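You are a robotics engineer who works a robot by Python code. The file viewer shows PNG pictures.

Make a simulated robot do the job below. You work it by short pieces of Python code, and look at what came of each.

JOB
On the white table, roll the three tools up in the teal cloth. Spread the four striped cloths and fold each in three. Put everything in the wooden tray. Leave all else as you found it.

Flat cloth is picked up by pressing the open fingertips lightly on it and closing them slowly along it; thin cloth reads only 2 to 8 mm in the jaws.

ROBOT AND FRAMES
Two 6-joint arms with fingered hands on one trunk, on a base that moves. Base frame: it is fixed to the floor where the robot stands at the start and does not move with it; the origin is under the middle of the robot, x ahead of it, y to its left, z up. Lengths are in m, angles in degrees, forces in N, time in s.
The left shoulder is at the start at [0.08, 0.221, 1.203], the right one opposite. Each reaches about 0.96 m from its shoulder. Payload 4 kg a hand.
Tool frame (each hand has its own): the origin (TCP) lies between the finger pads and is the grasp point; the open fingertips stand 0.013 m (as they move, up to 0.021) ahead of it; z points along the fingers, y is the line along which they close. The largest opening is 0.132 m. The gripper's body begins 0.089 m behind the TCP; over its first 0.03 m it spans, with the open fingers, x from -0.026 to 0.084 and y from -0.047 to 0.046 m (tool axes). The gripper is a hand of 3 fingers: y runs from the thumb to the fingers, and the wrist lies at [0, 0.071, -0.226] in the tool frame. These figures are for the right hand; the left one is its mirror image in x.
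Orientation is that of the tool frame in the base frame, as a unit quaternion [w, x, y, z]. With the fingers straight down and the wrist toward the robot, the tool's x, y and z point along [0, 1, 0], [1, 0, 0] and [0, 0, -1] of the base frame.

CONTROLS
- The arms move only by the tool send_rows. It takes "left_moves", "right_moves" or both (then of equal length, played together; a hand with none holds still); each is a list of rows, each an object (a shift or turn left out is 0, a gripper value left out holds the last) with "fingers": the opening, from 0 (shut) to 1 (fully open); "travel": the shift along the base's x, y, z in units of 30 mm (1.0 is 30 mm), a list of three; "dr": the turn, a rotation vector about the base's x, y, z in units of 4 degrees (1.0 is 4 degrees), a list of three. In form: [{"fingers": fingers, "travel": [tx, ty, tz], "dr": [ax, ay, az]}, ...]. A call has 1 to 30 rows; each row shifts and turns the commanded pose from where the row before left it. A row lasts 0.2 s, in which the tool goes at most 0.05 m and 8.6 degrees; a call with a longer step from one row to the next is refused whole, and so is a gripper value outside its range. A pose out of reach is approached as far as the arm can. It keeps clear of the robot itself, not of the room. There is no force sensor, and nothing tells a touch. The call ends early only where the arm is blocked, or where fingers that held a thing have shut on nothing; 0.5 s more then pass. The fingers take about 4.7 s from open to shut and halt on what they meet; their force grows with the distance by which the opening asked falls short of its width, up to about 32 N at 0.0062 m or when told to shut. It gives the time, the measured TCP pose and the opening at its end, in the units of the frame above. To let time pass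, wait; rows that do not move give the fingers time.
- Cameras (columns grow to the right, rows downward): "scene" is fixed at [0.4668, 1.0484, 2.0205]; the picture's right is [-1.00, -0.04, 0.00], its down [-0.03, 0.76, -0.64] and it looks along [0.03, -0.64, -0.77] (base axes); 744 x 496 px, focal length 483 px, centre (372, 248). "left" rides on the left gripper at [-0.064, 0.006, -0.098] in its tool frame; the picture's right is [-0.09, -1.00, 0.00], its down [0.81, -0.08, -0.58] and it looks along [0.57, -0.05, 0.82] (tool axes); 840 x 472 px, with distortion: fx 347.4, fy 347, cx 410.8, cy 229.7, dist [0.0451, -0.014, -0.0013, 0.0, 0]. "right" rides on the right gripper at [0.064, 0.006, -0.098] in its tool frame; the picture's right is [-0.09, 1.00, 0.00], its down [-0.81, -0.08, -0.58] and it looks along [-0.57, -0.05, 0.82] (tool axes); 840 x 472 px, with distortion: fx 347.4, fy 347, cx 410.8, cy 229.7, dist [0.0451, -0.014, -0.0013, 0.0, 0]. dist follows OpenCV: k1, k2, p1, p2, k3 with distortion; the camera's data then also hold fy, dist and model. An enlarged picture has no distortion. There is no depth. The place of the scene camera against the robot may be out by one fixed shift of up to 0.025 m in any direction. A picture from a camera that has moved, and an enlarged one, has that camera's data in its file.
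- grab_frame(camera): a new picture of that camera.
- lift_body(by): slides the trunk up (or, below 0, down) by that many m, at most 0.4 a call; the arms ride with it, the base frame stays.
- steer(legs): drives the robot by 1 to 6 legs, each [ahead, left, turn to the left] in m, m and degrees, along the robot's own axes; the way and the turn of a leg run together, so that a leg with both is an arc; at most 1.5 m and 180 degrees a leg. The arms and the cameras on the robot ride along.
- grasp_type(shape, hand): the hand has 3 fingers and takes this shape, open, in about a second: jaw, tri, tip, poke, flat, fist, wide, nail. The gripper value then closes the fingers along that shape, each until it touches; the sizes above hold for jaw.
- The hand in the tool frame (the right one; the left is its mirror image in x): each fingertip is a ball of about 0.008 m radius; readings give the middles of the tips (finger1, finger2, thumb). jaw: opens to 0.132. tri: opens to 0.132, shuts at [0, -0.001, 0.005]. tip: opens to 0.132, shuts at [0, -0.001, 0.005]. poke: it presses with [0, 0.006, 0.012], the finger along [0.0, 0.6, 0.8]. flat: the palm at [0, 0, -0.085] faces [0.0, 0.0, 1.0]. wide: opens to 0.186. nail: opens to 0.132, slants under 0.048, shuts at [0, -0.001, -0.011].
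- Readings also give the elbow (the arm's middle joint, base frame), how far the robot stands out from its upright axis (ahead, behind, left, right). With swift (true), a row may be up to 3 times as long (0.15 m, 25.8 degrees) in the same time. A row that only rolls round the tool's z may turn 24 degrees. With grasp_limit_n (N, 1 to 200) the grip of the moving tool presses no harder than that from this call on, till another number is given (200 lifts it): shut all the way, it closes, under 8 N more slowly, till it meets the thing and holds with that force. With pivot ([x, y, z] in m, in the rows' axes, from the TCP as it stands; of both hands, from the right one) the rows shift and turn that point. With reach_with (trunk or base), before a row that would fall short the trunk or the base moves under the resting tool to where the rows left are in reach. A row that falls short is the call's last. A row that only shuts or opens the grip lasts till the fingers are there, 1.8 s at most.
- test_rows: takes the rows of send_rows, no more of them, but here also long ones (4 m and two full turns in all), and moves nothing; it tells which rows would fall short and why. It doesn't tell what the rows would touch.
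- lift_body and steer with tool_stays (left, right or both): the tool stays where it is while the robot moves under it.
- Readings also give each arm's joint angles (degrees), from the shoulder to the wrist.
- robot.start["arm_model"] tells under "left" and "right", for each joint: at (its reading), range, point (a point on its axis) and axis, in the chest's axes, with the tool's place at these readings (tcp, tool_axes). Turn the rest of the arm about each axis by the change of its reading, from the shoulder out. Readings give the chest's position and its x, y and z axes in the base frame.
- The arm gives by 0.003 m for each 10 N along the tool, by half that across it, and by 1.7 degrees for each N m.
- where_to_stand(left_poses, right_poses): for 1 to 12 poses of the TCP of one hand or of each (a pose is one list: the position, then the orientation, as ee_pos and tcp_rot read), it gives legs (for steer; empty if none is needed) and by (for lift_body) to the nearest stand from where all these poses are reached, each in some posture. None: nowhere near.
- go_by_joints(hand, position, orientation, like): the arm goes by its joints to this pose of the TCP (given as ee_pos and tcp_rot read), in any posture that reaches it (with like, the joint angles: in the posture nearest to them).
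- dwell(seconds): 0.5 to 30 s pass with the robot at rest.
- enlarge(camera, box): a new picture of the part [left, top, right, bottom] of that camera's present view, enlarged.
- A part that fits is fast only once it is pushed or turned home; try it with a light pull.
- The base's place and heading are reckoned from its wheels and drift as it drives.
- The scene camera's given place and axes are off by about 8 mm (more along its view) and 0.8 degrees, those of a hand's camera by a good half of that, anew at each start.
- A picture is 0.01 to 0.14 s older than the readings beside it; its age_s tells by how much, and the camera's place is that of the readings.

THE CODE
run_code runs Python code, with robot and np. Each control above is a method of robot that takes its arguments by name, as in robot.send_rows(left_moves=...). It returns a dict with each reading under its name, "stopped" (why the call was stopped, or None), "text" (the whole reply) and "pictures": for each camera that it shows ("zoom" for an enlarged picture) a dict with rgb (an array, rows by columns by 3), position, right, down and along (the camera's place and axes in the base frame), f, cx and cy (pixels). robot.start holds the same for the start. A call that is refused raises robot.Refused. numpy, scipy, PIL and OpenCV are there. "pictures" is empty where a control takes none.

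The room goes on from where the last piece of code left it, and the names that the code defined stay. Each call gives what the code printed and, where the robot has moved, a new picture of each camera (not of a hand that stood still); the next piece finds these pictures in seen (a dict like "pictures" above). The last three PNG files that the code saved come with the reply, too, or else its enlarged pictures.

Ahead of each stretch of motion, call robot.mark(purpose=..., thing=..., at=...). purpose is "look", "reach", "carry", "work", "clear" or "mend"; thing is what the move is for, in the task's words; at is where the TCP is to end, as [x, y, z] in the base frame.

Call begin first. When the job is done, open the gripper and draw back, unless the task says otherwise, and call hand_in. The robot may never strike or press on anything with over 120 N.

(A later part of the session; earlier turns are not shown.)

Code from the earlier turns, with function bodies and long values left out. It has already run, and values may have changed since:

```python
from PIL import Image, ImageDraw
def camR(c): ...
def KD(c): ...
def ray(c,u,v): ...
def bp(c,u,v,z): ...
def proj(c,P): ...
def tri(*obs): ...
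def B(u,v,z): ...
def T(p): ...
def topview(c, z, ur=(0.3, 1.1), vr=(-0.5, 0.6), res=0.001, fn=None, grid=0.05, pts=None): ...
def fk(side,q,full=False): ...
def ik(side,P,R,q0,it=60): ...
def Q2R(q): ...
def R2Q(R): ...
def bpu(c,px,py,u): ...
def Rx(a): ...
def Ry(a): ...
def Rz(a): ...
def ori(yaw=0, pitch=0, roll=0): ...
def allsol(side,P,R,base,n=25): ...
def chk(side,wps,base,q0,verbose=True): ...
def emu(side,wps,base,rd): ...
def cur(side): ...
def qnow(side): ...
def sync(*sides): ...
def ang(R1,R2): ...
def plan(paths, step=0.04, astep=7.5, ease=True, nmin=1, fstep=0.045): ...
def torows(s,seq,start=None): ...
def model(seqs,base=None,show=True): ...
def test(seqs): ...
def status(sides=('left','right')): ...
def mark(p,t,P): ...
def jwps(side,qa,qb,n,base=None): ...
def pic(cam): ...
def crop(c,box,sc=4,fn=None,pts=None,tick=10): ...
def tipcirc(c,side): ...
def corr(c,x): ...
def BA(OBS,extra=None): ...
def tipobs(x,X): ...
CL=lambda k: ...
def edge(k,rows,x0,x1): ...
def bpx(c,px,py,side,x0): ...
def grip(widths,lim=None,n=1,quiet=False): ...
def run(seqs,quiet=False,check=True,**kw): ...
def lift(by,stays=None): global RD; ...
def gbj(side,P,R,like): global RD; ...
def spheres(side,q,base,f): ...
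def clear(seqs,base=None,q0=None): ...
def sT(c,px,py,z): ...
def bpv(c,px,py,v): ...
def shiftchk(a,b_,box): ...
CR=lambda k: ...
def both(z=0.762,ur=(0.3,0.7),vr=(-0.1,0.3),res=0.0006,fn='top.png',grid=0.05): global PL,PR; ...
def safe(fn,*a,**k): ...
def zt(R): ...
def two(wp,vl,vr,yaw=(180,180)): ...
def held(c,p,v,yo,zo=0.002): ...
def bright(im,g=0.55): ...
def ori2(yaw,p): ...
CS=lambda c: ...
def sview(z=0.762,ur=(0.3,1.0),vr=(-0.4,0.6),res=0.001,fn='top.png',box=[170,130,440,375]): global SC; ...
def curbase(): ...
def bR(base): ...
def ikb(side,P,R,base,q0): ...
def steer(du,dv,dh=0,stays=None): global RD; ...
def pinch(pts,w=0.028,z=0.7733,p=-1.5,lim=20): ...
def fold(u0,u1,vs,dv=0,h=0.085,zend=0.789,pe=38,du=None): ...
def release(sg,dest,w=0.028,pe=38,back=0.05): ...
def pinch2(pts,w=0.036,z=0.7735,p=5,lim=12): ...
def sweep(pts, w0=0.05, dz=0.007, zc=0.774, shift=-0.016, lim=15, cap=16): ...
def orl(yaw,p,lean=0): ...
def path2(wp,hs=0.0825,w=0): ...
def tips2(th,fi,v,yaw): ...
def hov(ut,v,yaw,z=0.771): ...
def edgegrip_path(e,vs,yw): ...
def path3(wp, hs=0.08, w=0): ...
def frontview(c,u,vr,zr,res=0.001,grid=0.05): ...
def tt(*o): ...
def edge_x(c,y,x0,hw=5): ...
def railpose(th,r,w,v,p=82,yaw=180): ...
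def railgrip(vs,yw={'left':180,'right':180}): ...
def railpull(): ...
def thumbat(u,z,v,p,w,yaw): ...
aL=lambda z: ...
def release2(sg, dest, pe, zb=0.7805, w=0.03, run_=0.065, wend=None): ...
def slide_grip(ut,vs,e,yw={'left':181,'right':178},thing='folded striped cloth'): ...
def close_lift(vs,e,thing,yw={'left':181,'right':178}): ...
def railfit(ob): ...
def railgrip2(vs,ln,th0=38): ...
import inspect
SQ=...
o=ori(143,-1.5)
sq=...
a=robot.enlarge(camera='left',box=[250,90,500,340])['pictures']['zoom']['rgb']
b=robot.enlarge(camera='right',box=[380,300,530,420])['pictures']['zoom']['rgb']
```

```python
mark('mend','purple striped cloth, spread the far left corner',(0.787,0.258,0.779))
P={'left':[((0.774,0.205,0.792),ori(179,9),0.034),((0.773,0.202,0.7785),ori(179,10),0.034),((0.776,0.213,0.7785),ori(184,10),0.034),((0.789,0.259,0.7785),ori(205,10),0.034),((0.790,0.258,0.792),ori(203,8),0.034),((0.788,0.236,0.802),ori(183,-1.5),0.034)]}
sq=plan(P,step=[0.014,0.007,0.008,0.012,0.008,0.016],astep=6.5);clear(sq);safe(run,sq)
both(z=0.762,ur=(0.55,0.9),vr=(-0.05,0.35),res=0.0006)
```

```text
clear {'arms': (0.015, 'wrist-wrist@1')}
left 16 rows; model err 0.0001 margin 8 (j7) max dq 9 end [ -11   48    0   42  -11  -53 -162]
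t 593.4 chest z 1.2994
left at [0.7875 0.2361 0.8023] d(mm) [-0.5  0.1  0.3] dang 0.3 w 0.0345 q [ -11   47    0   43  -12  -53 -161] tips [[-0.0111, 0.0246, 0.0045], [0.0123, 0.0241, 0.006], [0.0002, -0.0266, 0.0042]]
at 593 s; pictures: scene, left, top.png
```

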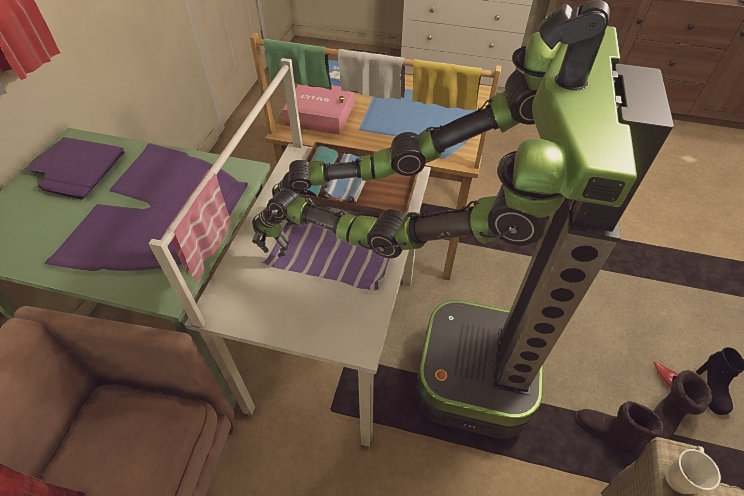

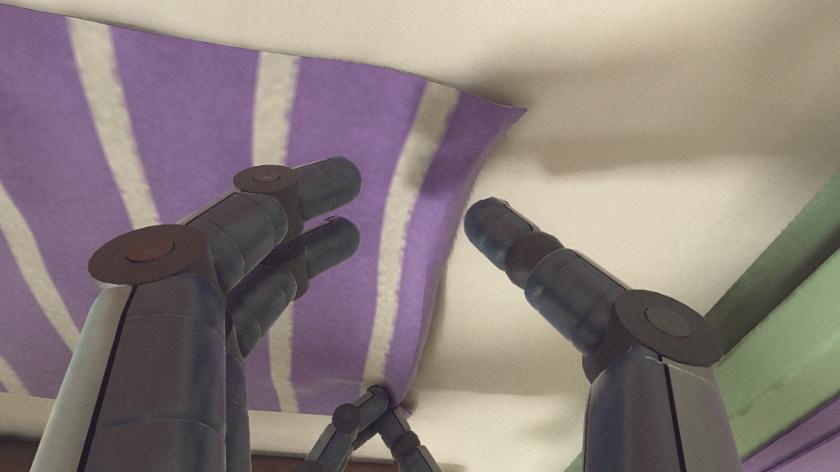

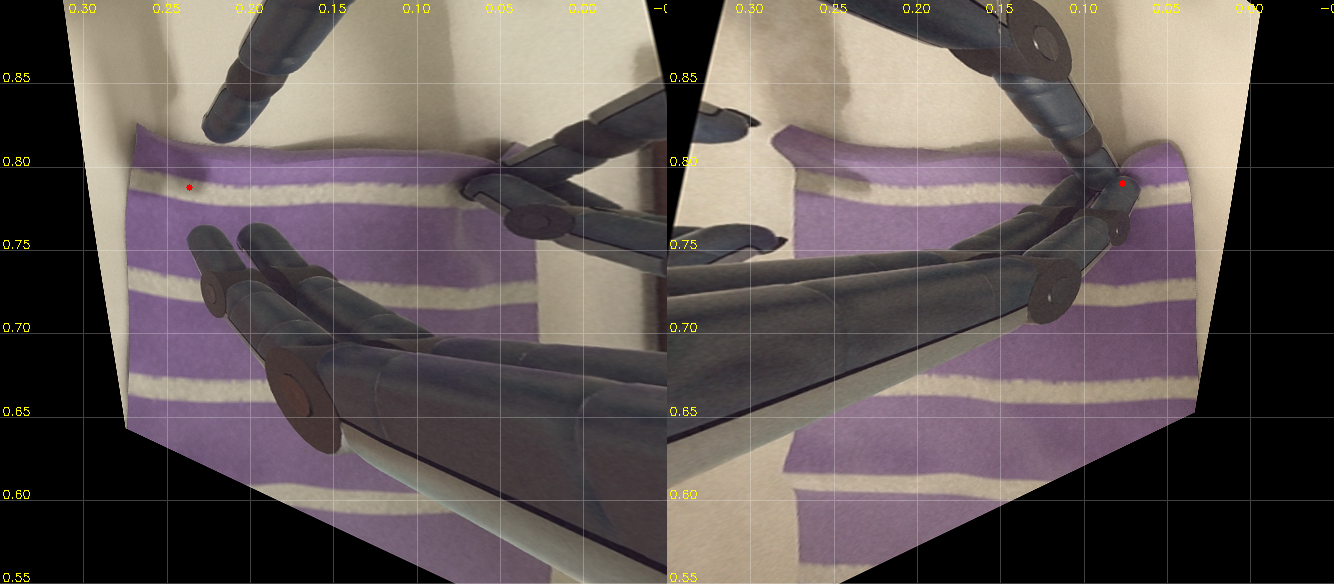

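```python
mark('reach','purple striped cloth, far hem',(0.779,0.236,0.7735))
pinch({'left':(0.779,0.236)},w=0.034,z=0.7734,p=-1.5,lim=7.5)
safe(grip,{'left':0},7.5)
a=robot.enlarge(camera='left',box=[340,80,520,300])['pictures']['zoom']['rgb']
b=robot.enlarge(camera='right',box=[380,370,500,472])['pictures']['zoom']['rgb']
Image.fromarray(a).save('a.png');Image.fromarray(b).save('b.png')
```

```text
clear {'arms': (0.033, 'wrist-wrist@0')}
left 5 rows; model err 0.0001 margin 8 (j7) max dq 2 end [ -11   46    0   40  -10  -49 -164]
t 594.5 chest z 1.2995
left at [0.7792 0.2359 0.7752] d(mm) [ 0.2 -0.1  1.8] dang 0.4 w 0.0346 q [ -11   46    0   41  -11  -49 -163] tips [[-0.0111, 0.0246, 0.0045], [0.0123, 0.0241, 0.006], [0.0, -0.0259, 0.0041]]
left 1 rows; model err 0.0000 margin 8 (j7) max dq 1 end [ -11   46    0   40  -10  -49 -164]
t 596.7 chest z 1.2994
left at [0.7787 0.2358 0.776 ] d(mm) [-0.3 -0.2  2.6] dang 0.3 w 0.0 q [ -11   46    0   41  -11  -49 -163] tips [[-0.0118, 0.0045, 0.0062], [0.012, 0.0041, 0.0068], [0.0001, -0.0099, 0.0053]]
left 1 rows; model err 0.0001 margin 8 (j7) max dq 1 end [ -11   46    0   40  -10  -49 -164]
t 597.0 chest z 1.2994
left at [0.7787 0.2357 0.776 ] d(mm) [-0.3 -0.3  2.6] dang 0.4 w 0.0 q [ -11   46    0   41  -11  -49 -163] tips [[-0.0118, 0.0045, 0.0062], [0.012, 0.0041, 0.0068], [0.0001, -0.0099, 0.0053]]
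at 597 s; pictures: scene, left, a.png, b.png
```

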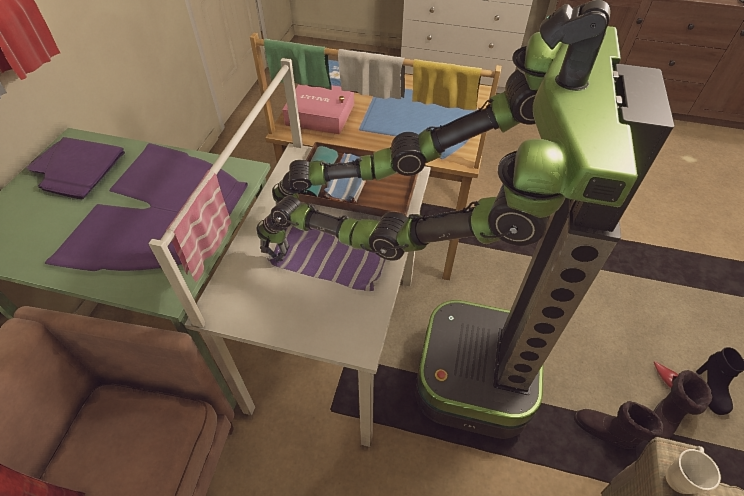

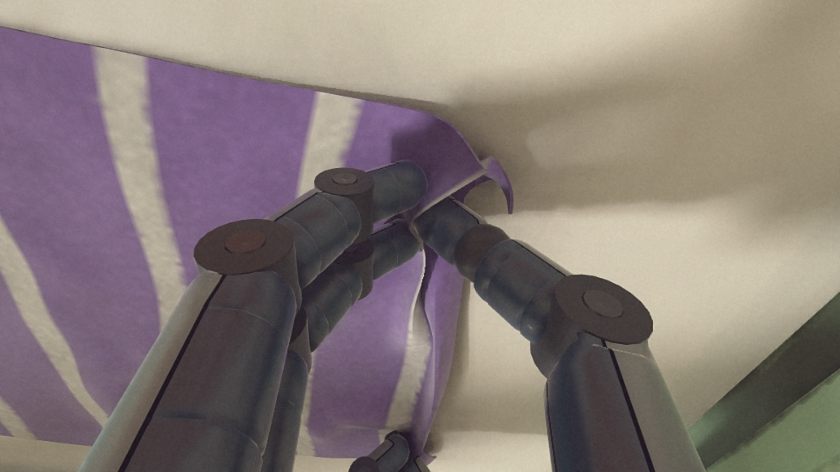

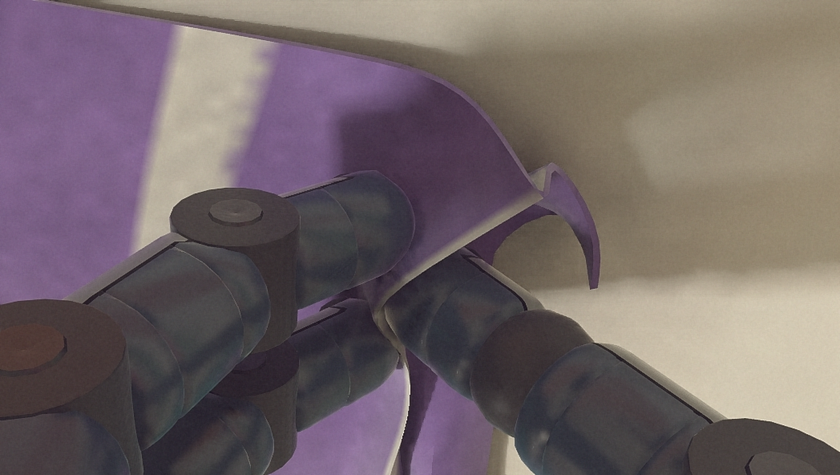

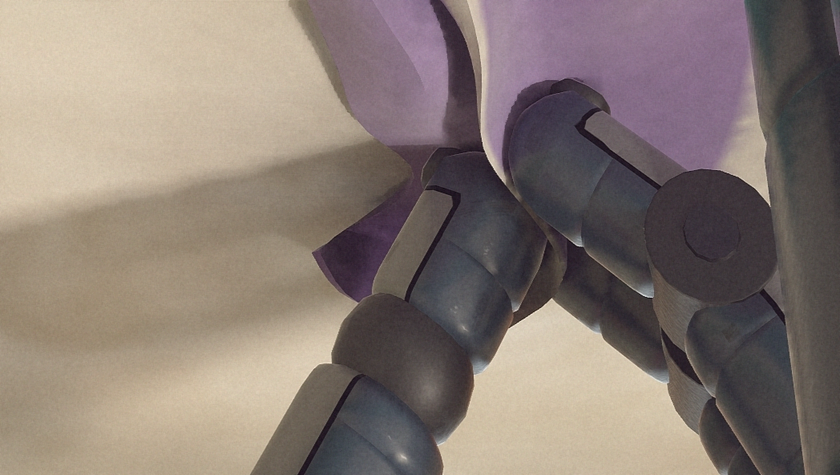

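```python
both(z=0.762,ur=(0.5,0.85),vr=(-0.05,0.35),res=0.0006)
sview(z=0.762,ur=(0.3,1.0),vr=(-0.1,0.4),res=0.0008,fn='top2.png')
```

```text
at 597 s; pictures: top.png, top2.png
```

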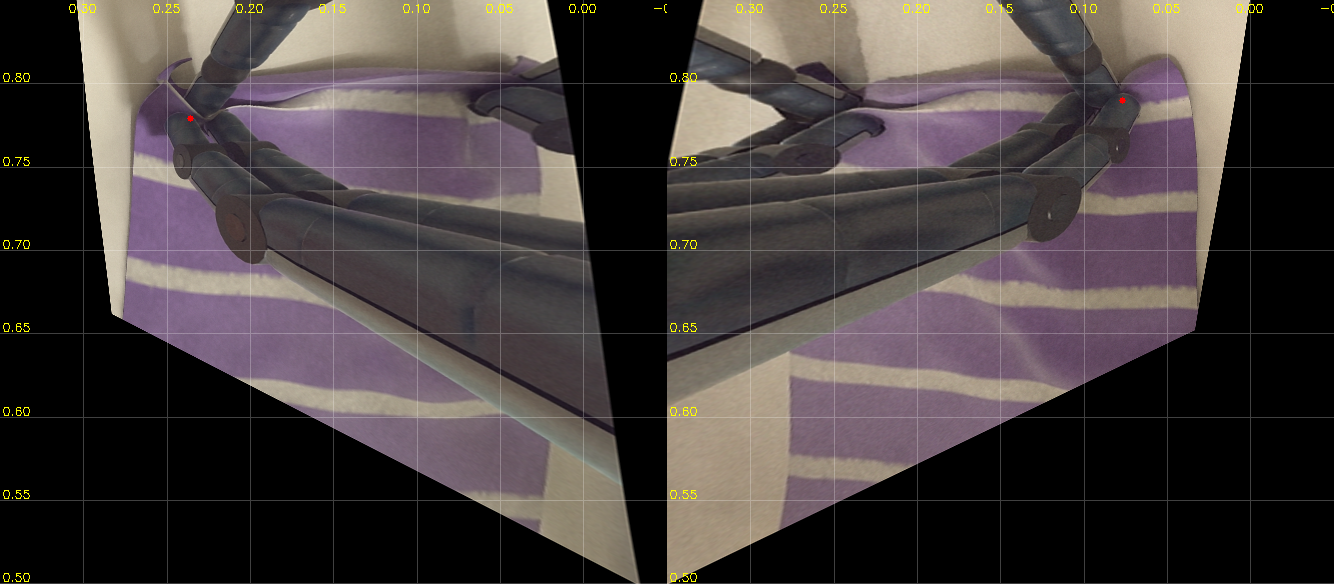

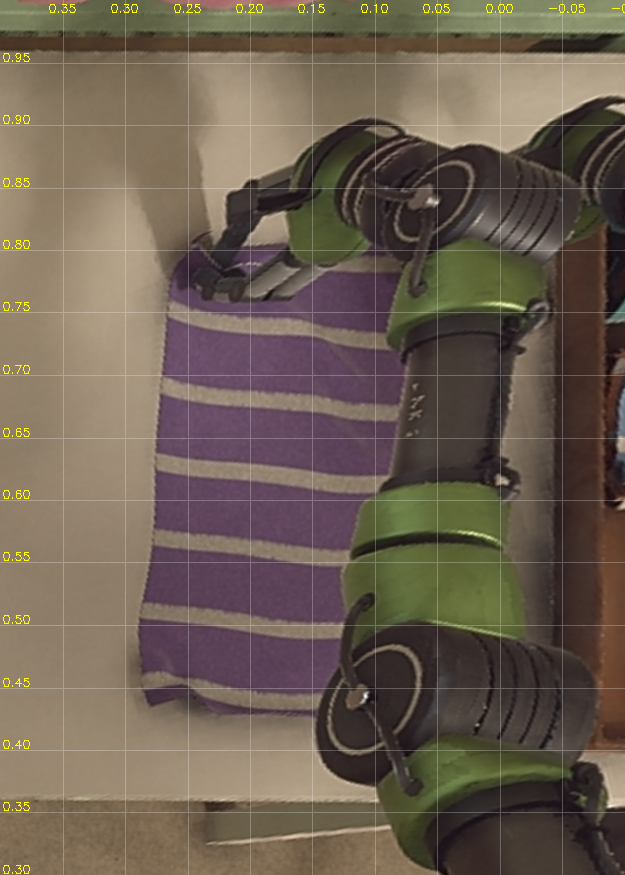

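```python
mark('work','purple striped cloth, fold the far third',(0.581,0.075,0.787))
SQ=fold(0.784,0.596,{'left':0.236,'right':0.076},dv=0.0,h=0.072,zend=0.787,pe=35,du={'left':(-0.005,0.014),'right':(0.006,-0.015)})
clear(SQ)
safe(run,SQ)
sview(z=0.764,ur=(0.3,1.0),vr=(-0.1,0.4),res=0.0008,fn='top2.png')
```

```text
clear {'table': (0.034, 'r.k1@15'), 'arms': (0.034, 'wrist-wrist@6')}
left 16 rows; model err 0.0000 margin 8 (j7) max dq 10 end [ -20   -4    0  103  -41  -32 -137]
right 16 rows; model err 0.0001 margin 17 (j7) max dq 12 end [ -28   -5    0  104  -52  -39 -123]
t 600.7 chest z 1.2994
left at [0.609  0.2357 0.788 ] d(mm) [-1.  -0.3  1. ] dang 0.3 w 0.0 q [ -20   -4    0  102  -42  -31 -136] tips [[-0.0118, 0.0045, 0.0062], [0.0122, 0.0028, 0.0055], [0.0001, -0.0099, 0.0053]]
right at [0.5806 0.0759 0.7874] d(mm) [-0.4 -0.1  0.4] dang 0.2 w 0.0 q [ -28   -6    0  104  -53  -38 -123] tips [[0.0127, 0.0044, 0.0048], [-0.0116, 0.0057, 0.0063], [-0.0005, -0.003, 0.0038]]
at 601 s; pictures: scene, right, left, top2.png
```

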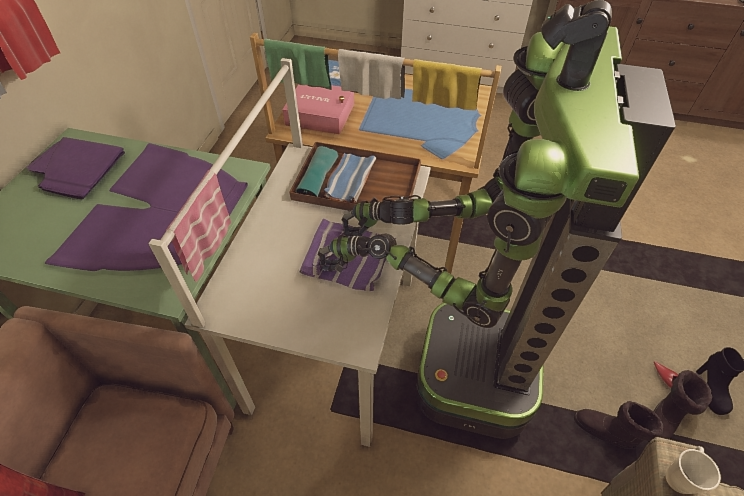

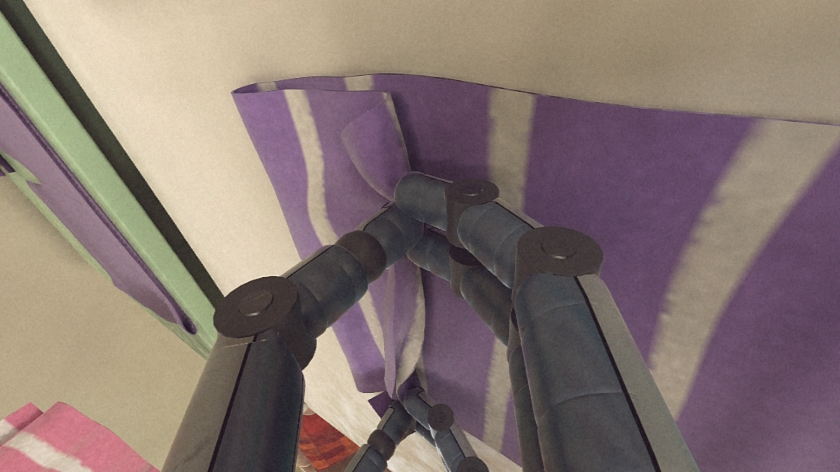

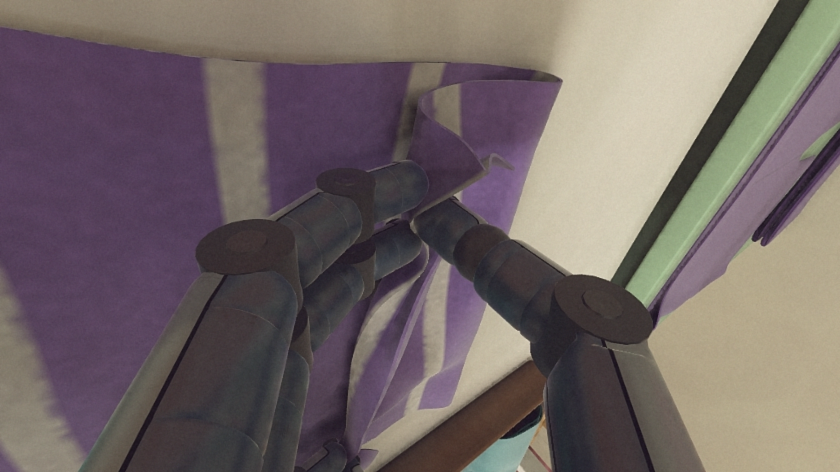

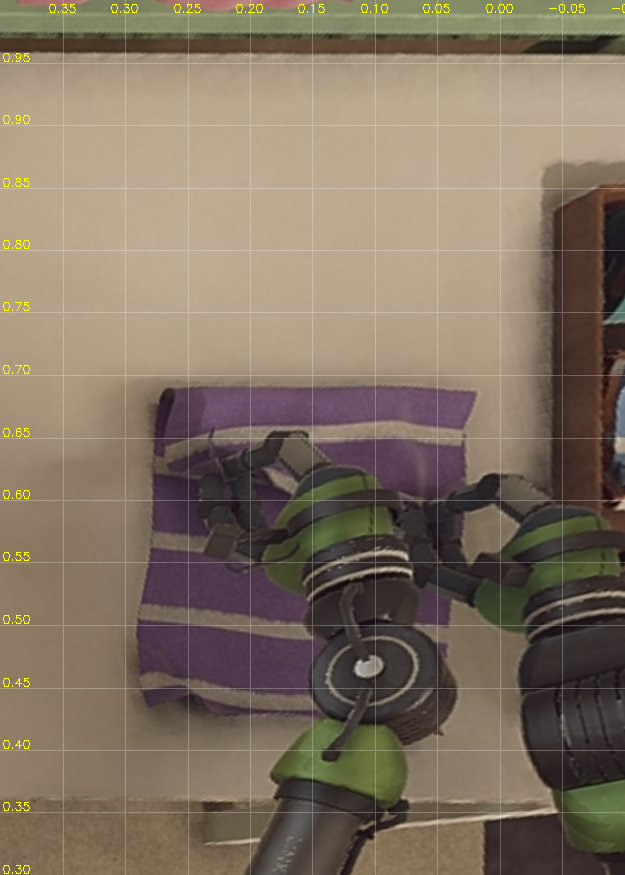

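```python
dest={'left':((0.455,0.243,0.815),ori(181,0)),'right':((0.44,0.075,0.815),ori(176,0))}
release2(1,dest,35,run_=0.085,wend=0.032)
both(z=0.764,ur=(0.35,0.72),vr=(-0.05,0.35),res=0.0006)
sview(z=0.764,ur=(0.3,1.0),vr=(-0.1,0.4),res=0.0008,fn='top2.png')
```

```text
clear {'table': (0.035, 'r.k1@0'), 'arms': (0.037, 'wrist-wrist@12')}
left 15 rows; model err 0.0000 margin 10 (j7) max dq 8 end [ -21   -6    0  124  -14  -80 -160]
right 15 rows; model err 0.0000 margin 19 (j7) max dq 7 end [ -30   -5    0  123  -21  -83 -150]
t 604.6 chest z 1.2994
left at [0.4547 0.2431 0.8158] d(mm) [-0.3  0.1  0.8] dang 0.2 w 0.0309 q [ -22   -7    0  124  -15  -79 -159] tips [[-0.0115, 0.0244, 0.0046], [0.0124, 0.0237, 0.0052], [0.0, -0.0253, 0.0043]]
right at [0.4399 0.0745 0.8149] d(mm) [-0.1 -0.5 -0.1] dang 0.3 w 0.0311 q [ -30   -6    0  122  -21  -82 -149] tips [[0.0127, 0.0239, 0.0045], [-0.0118, 0.0239, 0.0046], [0.0001, -0.0244, 0.0039]]
at 605 s; pictures: scene, right, left, top.png, top2.png
```

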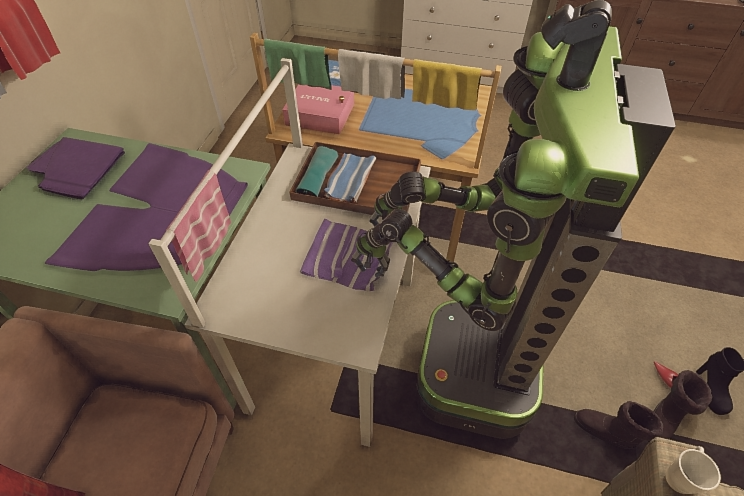

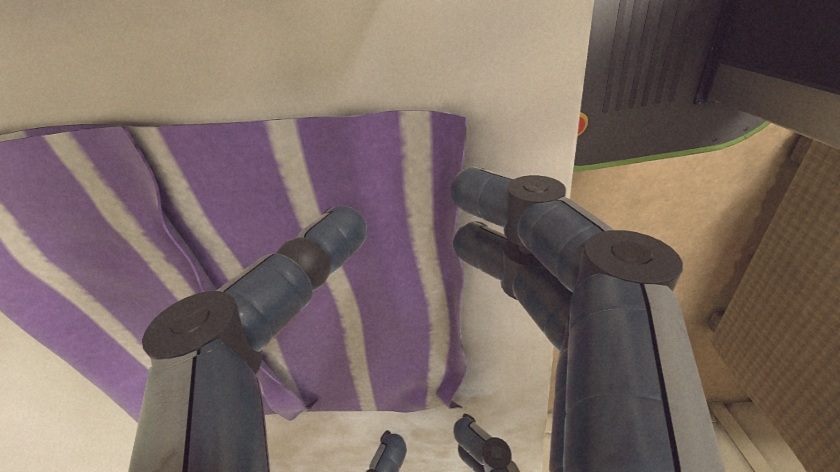

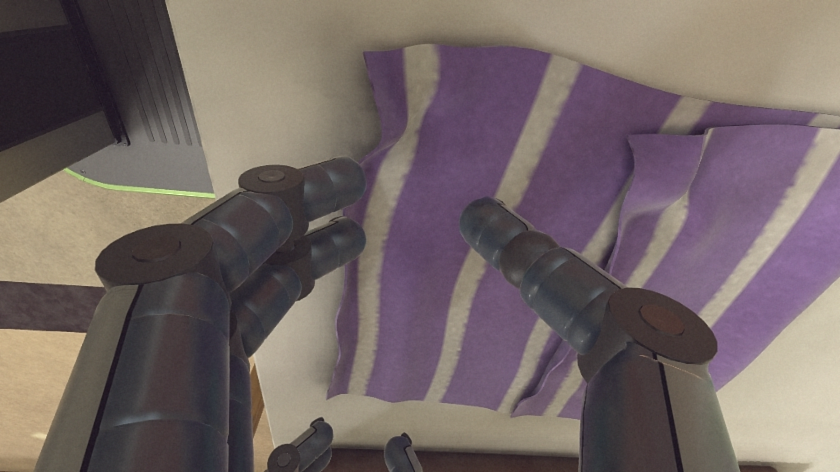

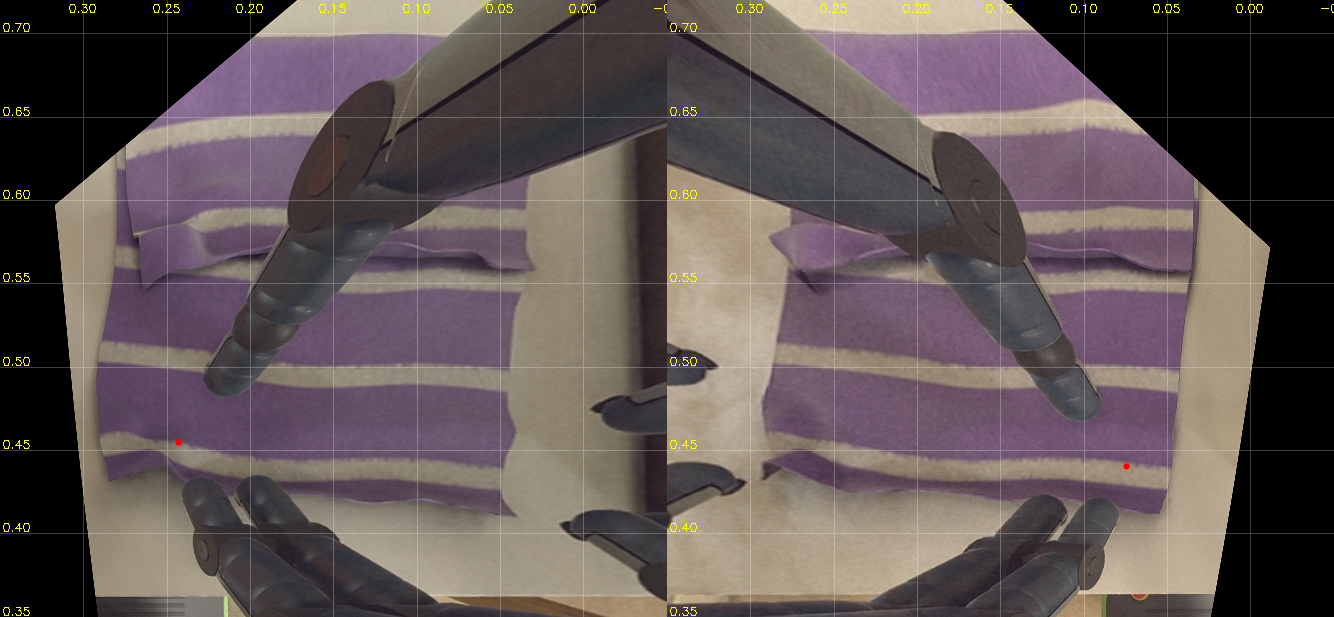

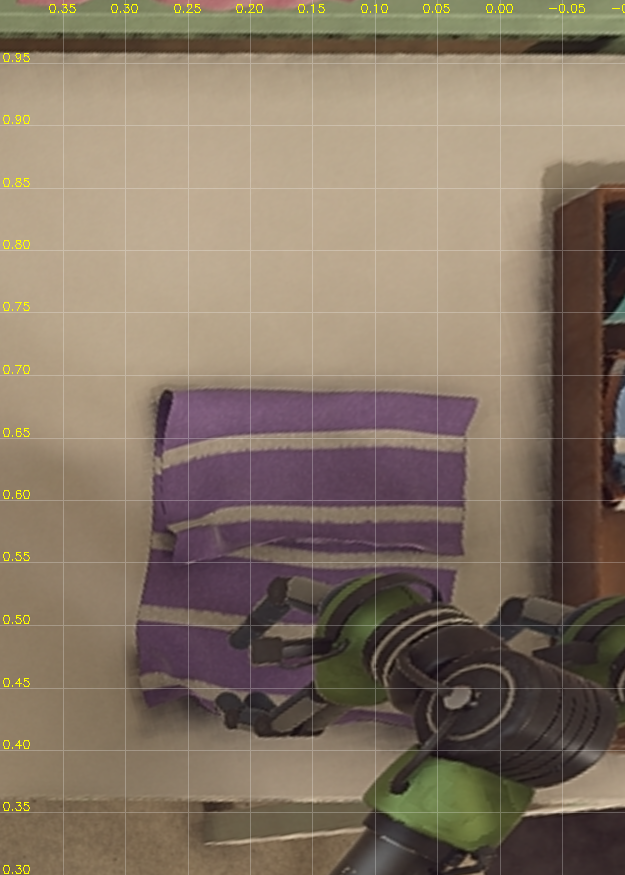

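```python
mark('reach','purple striped cloth, near hem',(0.4435,0.089,0.7734))
pinch({'left':(0.461,0.246),'right':(0.4435,0.089)},w=0.029,z=0.7734,p=-1.5,lim=7.5)
both(z=0.764,ur=(0.35,0.72),vr=(-0.05,0.35),res=0.0006)
sview(z=0.766,ur=(0.3,0.8),vr=(-0.1,0.4),res=0.0008,fn='top2.png')
```

```text
clear {'arms': (0.032, 'wrist-wrist@5')}
left 6 rows; model err 0.0001 margin 12 (j7) max dq 2 end [ -20   -7    0  117  -13  -74 -159]
right 6 rows; model err 0.0001 margin 23 (j7) max dq 3 end [ -31   -5    0  115  -22  -78 -146]
t 606.2 chest z 1.2996
left at [0.4598 0.2457 0.7753] d(mm) [-1.2 -0.3  1.9] dang 0.2 w 0.0289 q [ -20   -7    0  117  -14  -74 -159] tips [[-0.0124, 0.0228, 0.0048], [0.0124, 0.0226, 0.0051], [-0.0007, -0.0238, 0.0045]]
right at [0.4427 0.0893 0.7747] d(mm) [-0.8  0.3  1.3] dang 0.3 w 0.0293 q [ -32   -5    0  115  -22  -78 -146] tips [[0.0124, 0.023, 0.0045], [-0.0122, 0.0231, 0.0047], [-0.0002, -0.0231, 0.0038]]
left 1 rows; model err 0.0000 margin 13 (j7) max dq 1 end [ -20   -7    0  117  -13  -74 -159]
right 1 rows; model err 0.0001 margin 26 (j7) max dq 1 end [ -31   -5    0  115  -22  -78 -146]
t 608.3 chest z 1.2995
left at [0.4603 0.2455 0.7756] d(mm) [-0.7 -0.5  2.2] dang 0.2 w 0.0 q [ -20   -7    0  117  -14  -74 -159] tips [[-0.0128, 0.0056, 0.0059], [0.013, 0.0049, 0.0061], [0.0, -0.0067, 0.0044]]
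right at [0.4438 0.0896 0.7761] d(mm) [0.3 0.6 2.7] dang 0.4 w 0.0 q [ -32   -5    0  115  -22  -78 -146] tips [[0.0123, 0.007, 0.0059], [-0.0122, 0.0069, 0.0066], [0.0006, -0.0091, 0.0059]]
at 608 s; pictures: scene, right, left, top.png, top2.png
```

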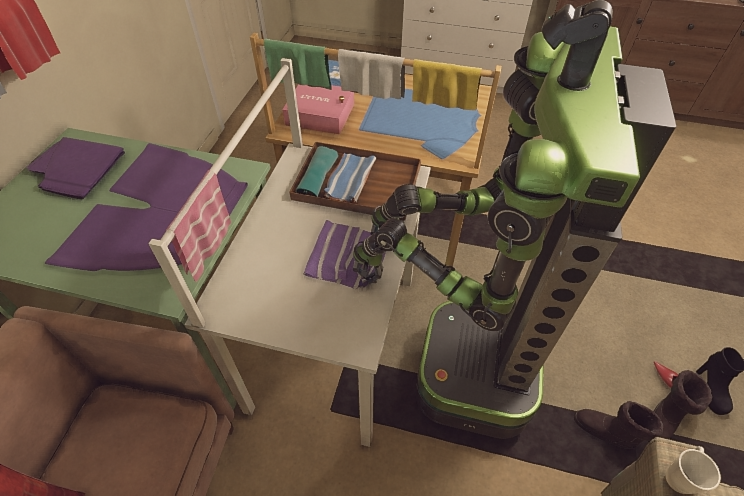

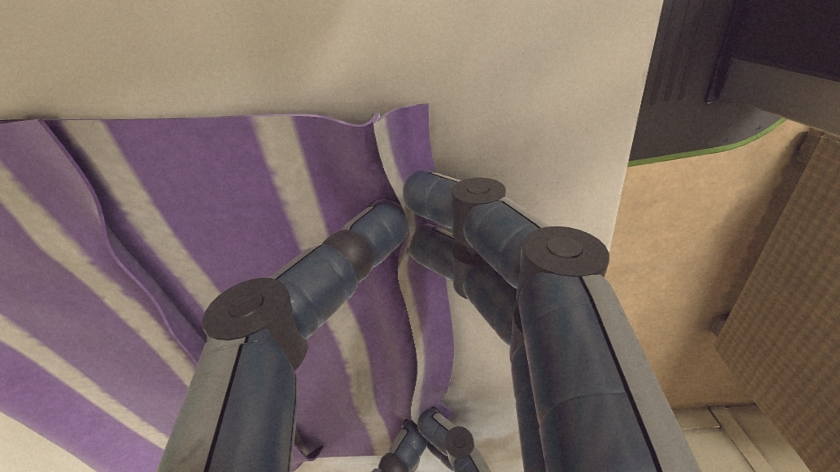

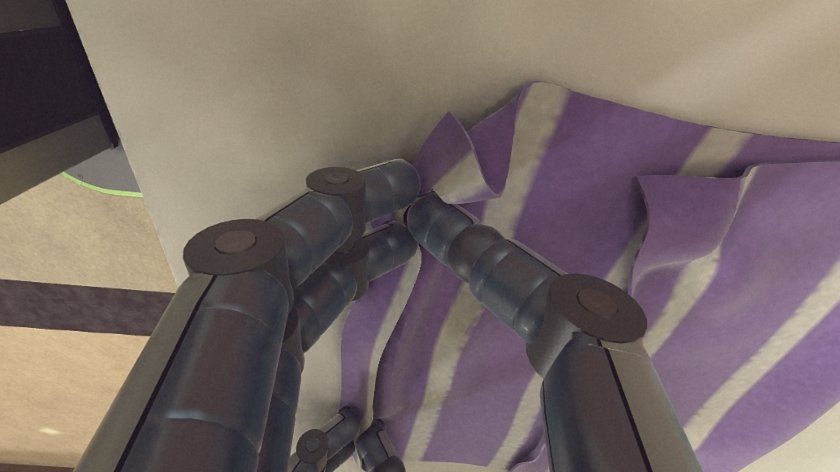

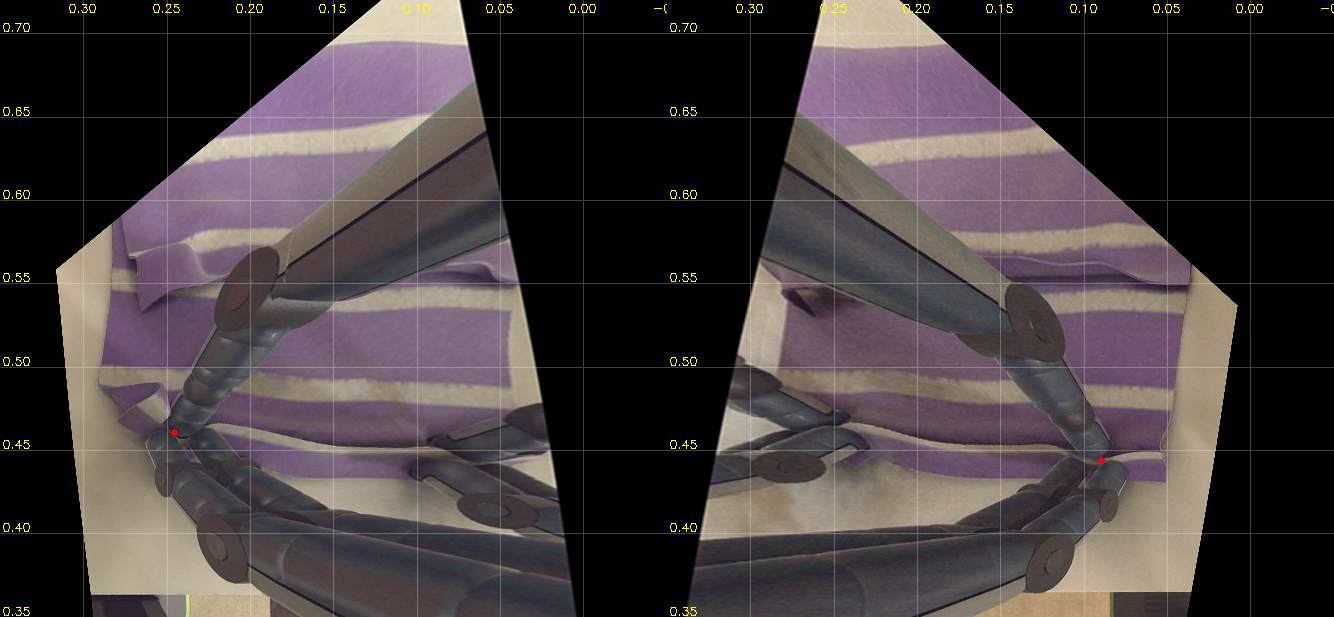

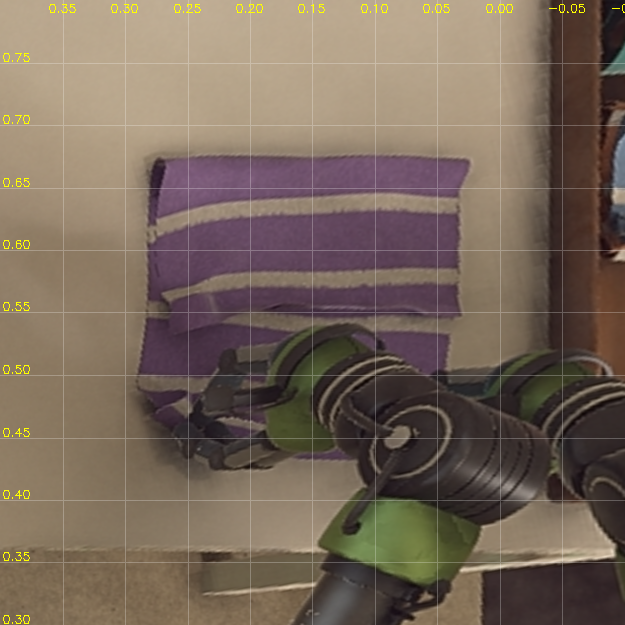

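```python
mark('work','purple striped cloth, fold the near third',(0.633,0.075,0.791))
SQ=fold(0.452,0.628,{'left':0.246,'right':0.089},dv=-0.014,h=0.062,zend=0.791,pe=28,du={'left':(0.009,-0.005),'right':(-0.0085,0.005)})
clear(SQ)
safe(run,SQ)
sview(z=0.768,ur=(0.3,0.8),vr=(-0.1,0.4),res=0.0008,fn='top2.png')
```

```text
clear {'table': (0.042, 'l.kt@13'), 'arms': (0.031, 'wrist-wrist@8')}
left 14 rows; model err 0.0000 margin 5 (j7) max dq 11 end [ -12   36    0   63   -3  -87 -167]
right 14 rows; model err 0.0000 margin 11 (j7) max dq 12 end [ -16   39    0   56   -6  -85 -161]
t 611.7 chest z 1.2994
left at [0.6224 0.2316 0.7914] d(mm) [-0.6 -0.4  0.4] dang 0.3 w 0.0 q [ -12   34    0   64   -3  -87 -167] tips [[-0.012, 0.0073, 0.0064], [0.0121, 0.0033, 0.0052], [0.0, -0.0067, 0.0044]]
right at [0.6324 0.0752 0.7909] d(mm) [-0.6  0.2 -0.1] dang 0.1 w 0.0 q [ -16   38    0   58   -6  -85 -161] tips [[0.0116, 0.0057, 0.0065], [-0.0122, 0.0069, 0.0066], [0.0007, -0.0078, 0.0053]]
at 612 s; pictures: scene, right, left, top2.png
```

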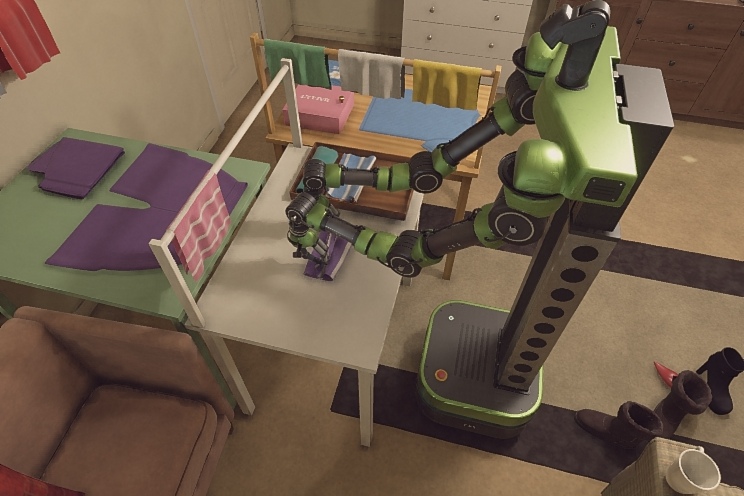

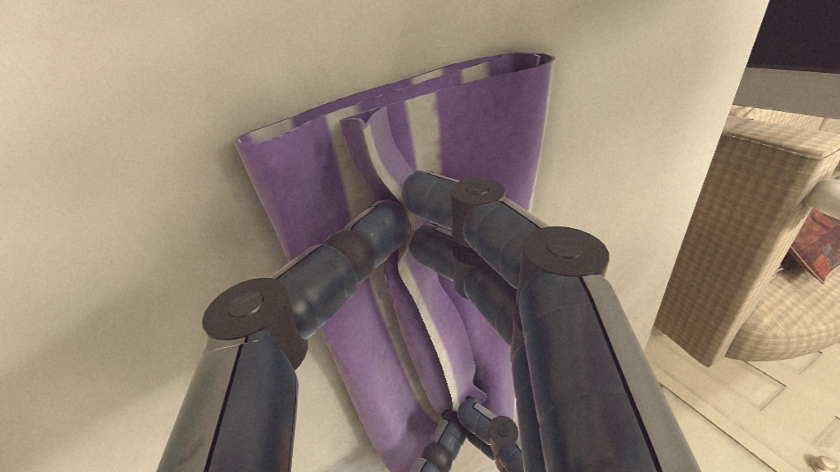

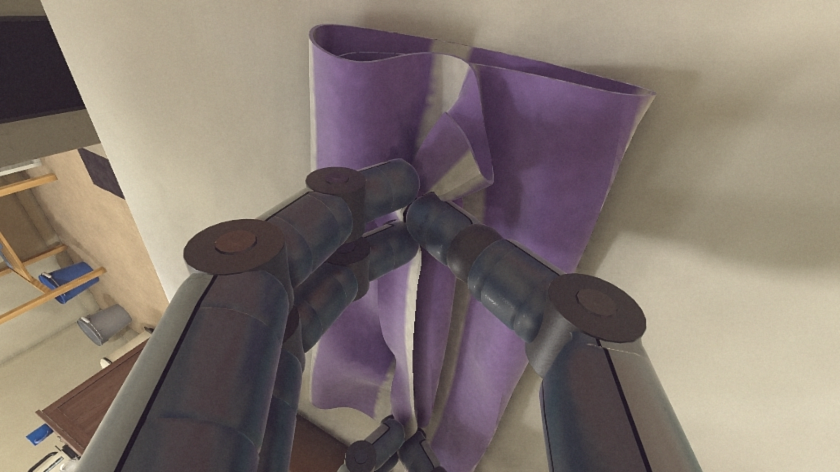

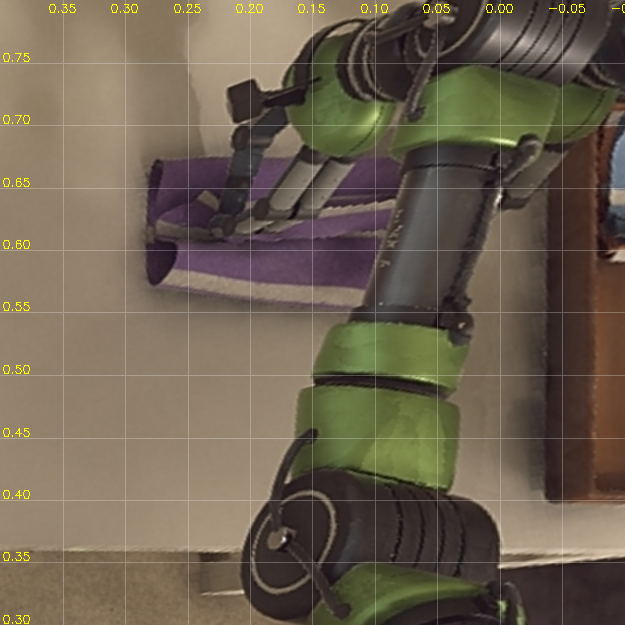

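```python
mark('work','purple striped cloth, fold the near third',(0.617,0.075,0.79))
P={'left':[((0.599,0.233,0.792),ori(181,-28),0)],'right':[((0.617,0.076,0.791),ori(176,-28),0)]}
sq=plan(P,step=0.008);safe(run,sq)
sview(z=0.768,ur=(0.3,0.8),vr=(-0.1,0.4),res=0.0008,fn='top2.png')
```

```text
left 5 rows; model err 0.0001 margin 5 (j7) max dq 2 end [ -13   31    0   71   -3  -90 -167]
right 5 rows; model err 0.0000 margin 11 (j7) max dq 1 end [ -16   36    0   63   -6  -88 -161]
t 613.1 chest z 1.2994
left at [0.5984 0.2324 0.7917] d(mm) [-0.6 -0.6 -0.3] dang 0.2 w 0.0 q [ -13   30    0   72   -3  -90 -166] tips [[-0.012, 0.0073, 0.0064], [0.0121, 0.0033, 0.0052], [0.0, -0.0067, 0.0044]]
right at [0.6168 0.0762 0.7913] d(mm) [-0.2  0.2  0.3] dang 0.1 w 0.0 q [ -16   35    0   63   -6  -87 -161] tips [[0.0116, 0.0057, 0.0065], [-0.0122, 0.0069, 0.0066], [0.0007, -0.0078, 0.0053]]
at 613 s; pictures: scene, right, left, top2.png
```

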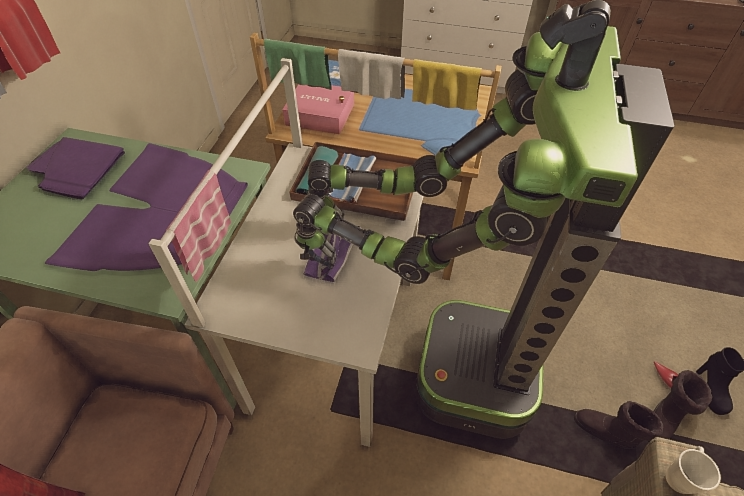

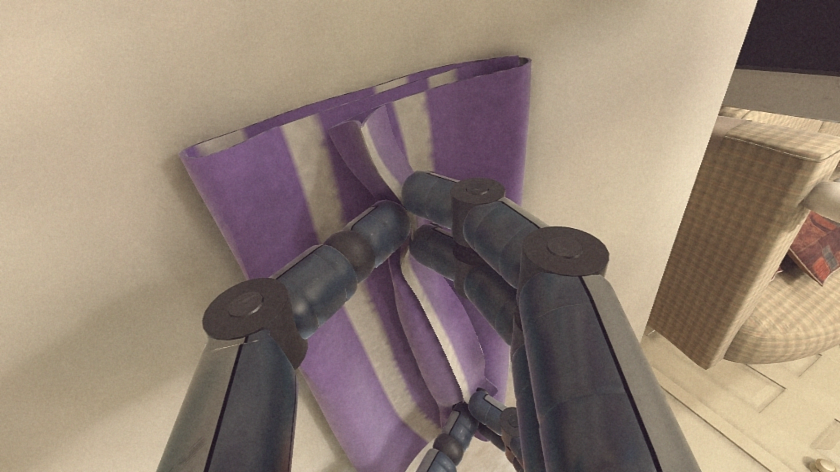

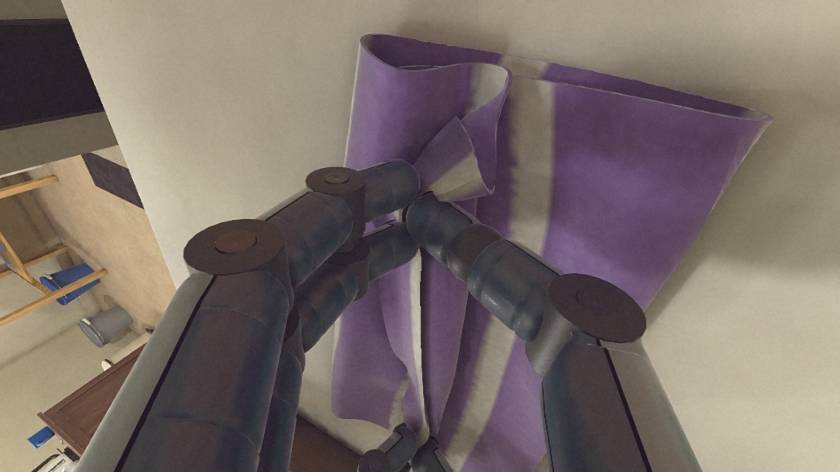

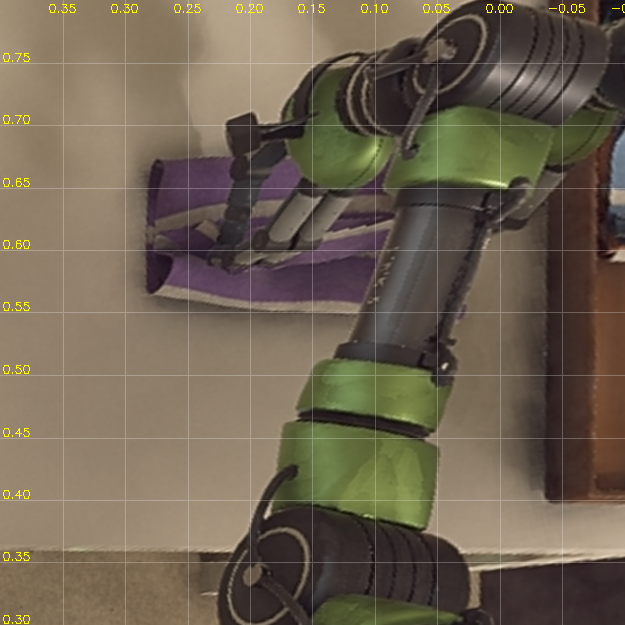

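```python
dest={'left':((0.567,0.234,0.83),ori(181,0)),'right':((0.556,0.074,0.83),ori(178,0))}
release2(-1,dest,28,zb=0.784,run_=0.08,wend=0.049)
both(z=0.768,ur=(0.45,0.75),vr=(-0.05,0.35),res=0.0006)
sview(z=0.768,ur=(0.3,0.8),vr=(-0.1,0.4),res=0.0008,fn='top2.png')
```

```text
clear {'table': (0.046, 'r.kt@0'), 'arms': (0.032, 'wrist-wrist@10')}
left 18 rows; model err 0.0001 margin 5 (j7) max dq 8 end [ -17   10    0  107  -12  -79 -164]
right 18 rows; model err 0.0001 margin 11 (j7) max dq 10 end [ -22   11    0  107  -15  -80 -159]
t 617.3 chest z 1.2994
left at [0.5667 0.2337 0.8296] d(mm) [-0.3 -0.3 -0.4] dang 0.2 w 0.0484 q [ -17   10    0  107  -12  -78 -163] tips [[-0.012, 0.032, 0.0057], [0.0124, 0.0318, 0.0044], [-0.0002, -0.0337, 0.0039]]
right at [0.5558 0.0739 0.83  ] d(mm) [-0.2 -0.1 -0. ] dang 0.4 w 0.049 q [ -22   10    0  107  -16  -79 -158] tips [[0.0123, 0.0319, 0.005], [-0.0121, 0.0315, 0.005], [-0.0003, -0.0338, 0.0041]]
at 617 s; pictures: scene, right, left, top.png, top2.png
```

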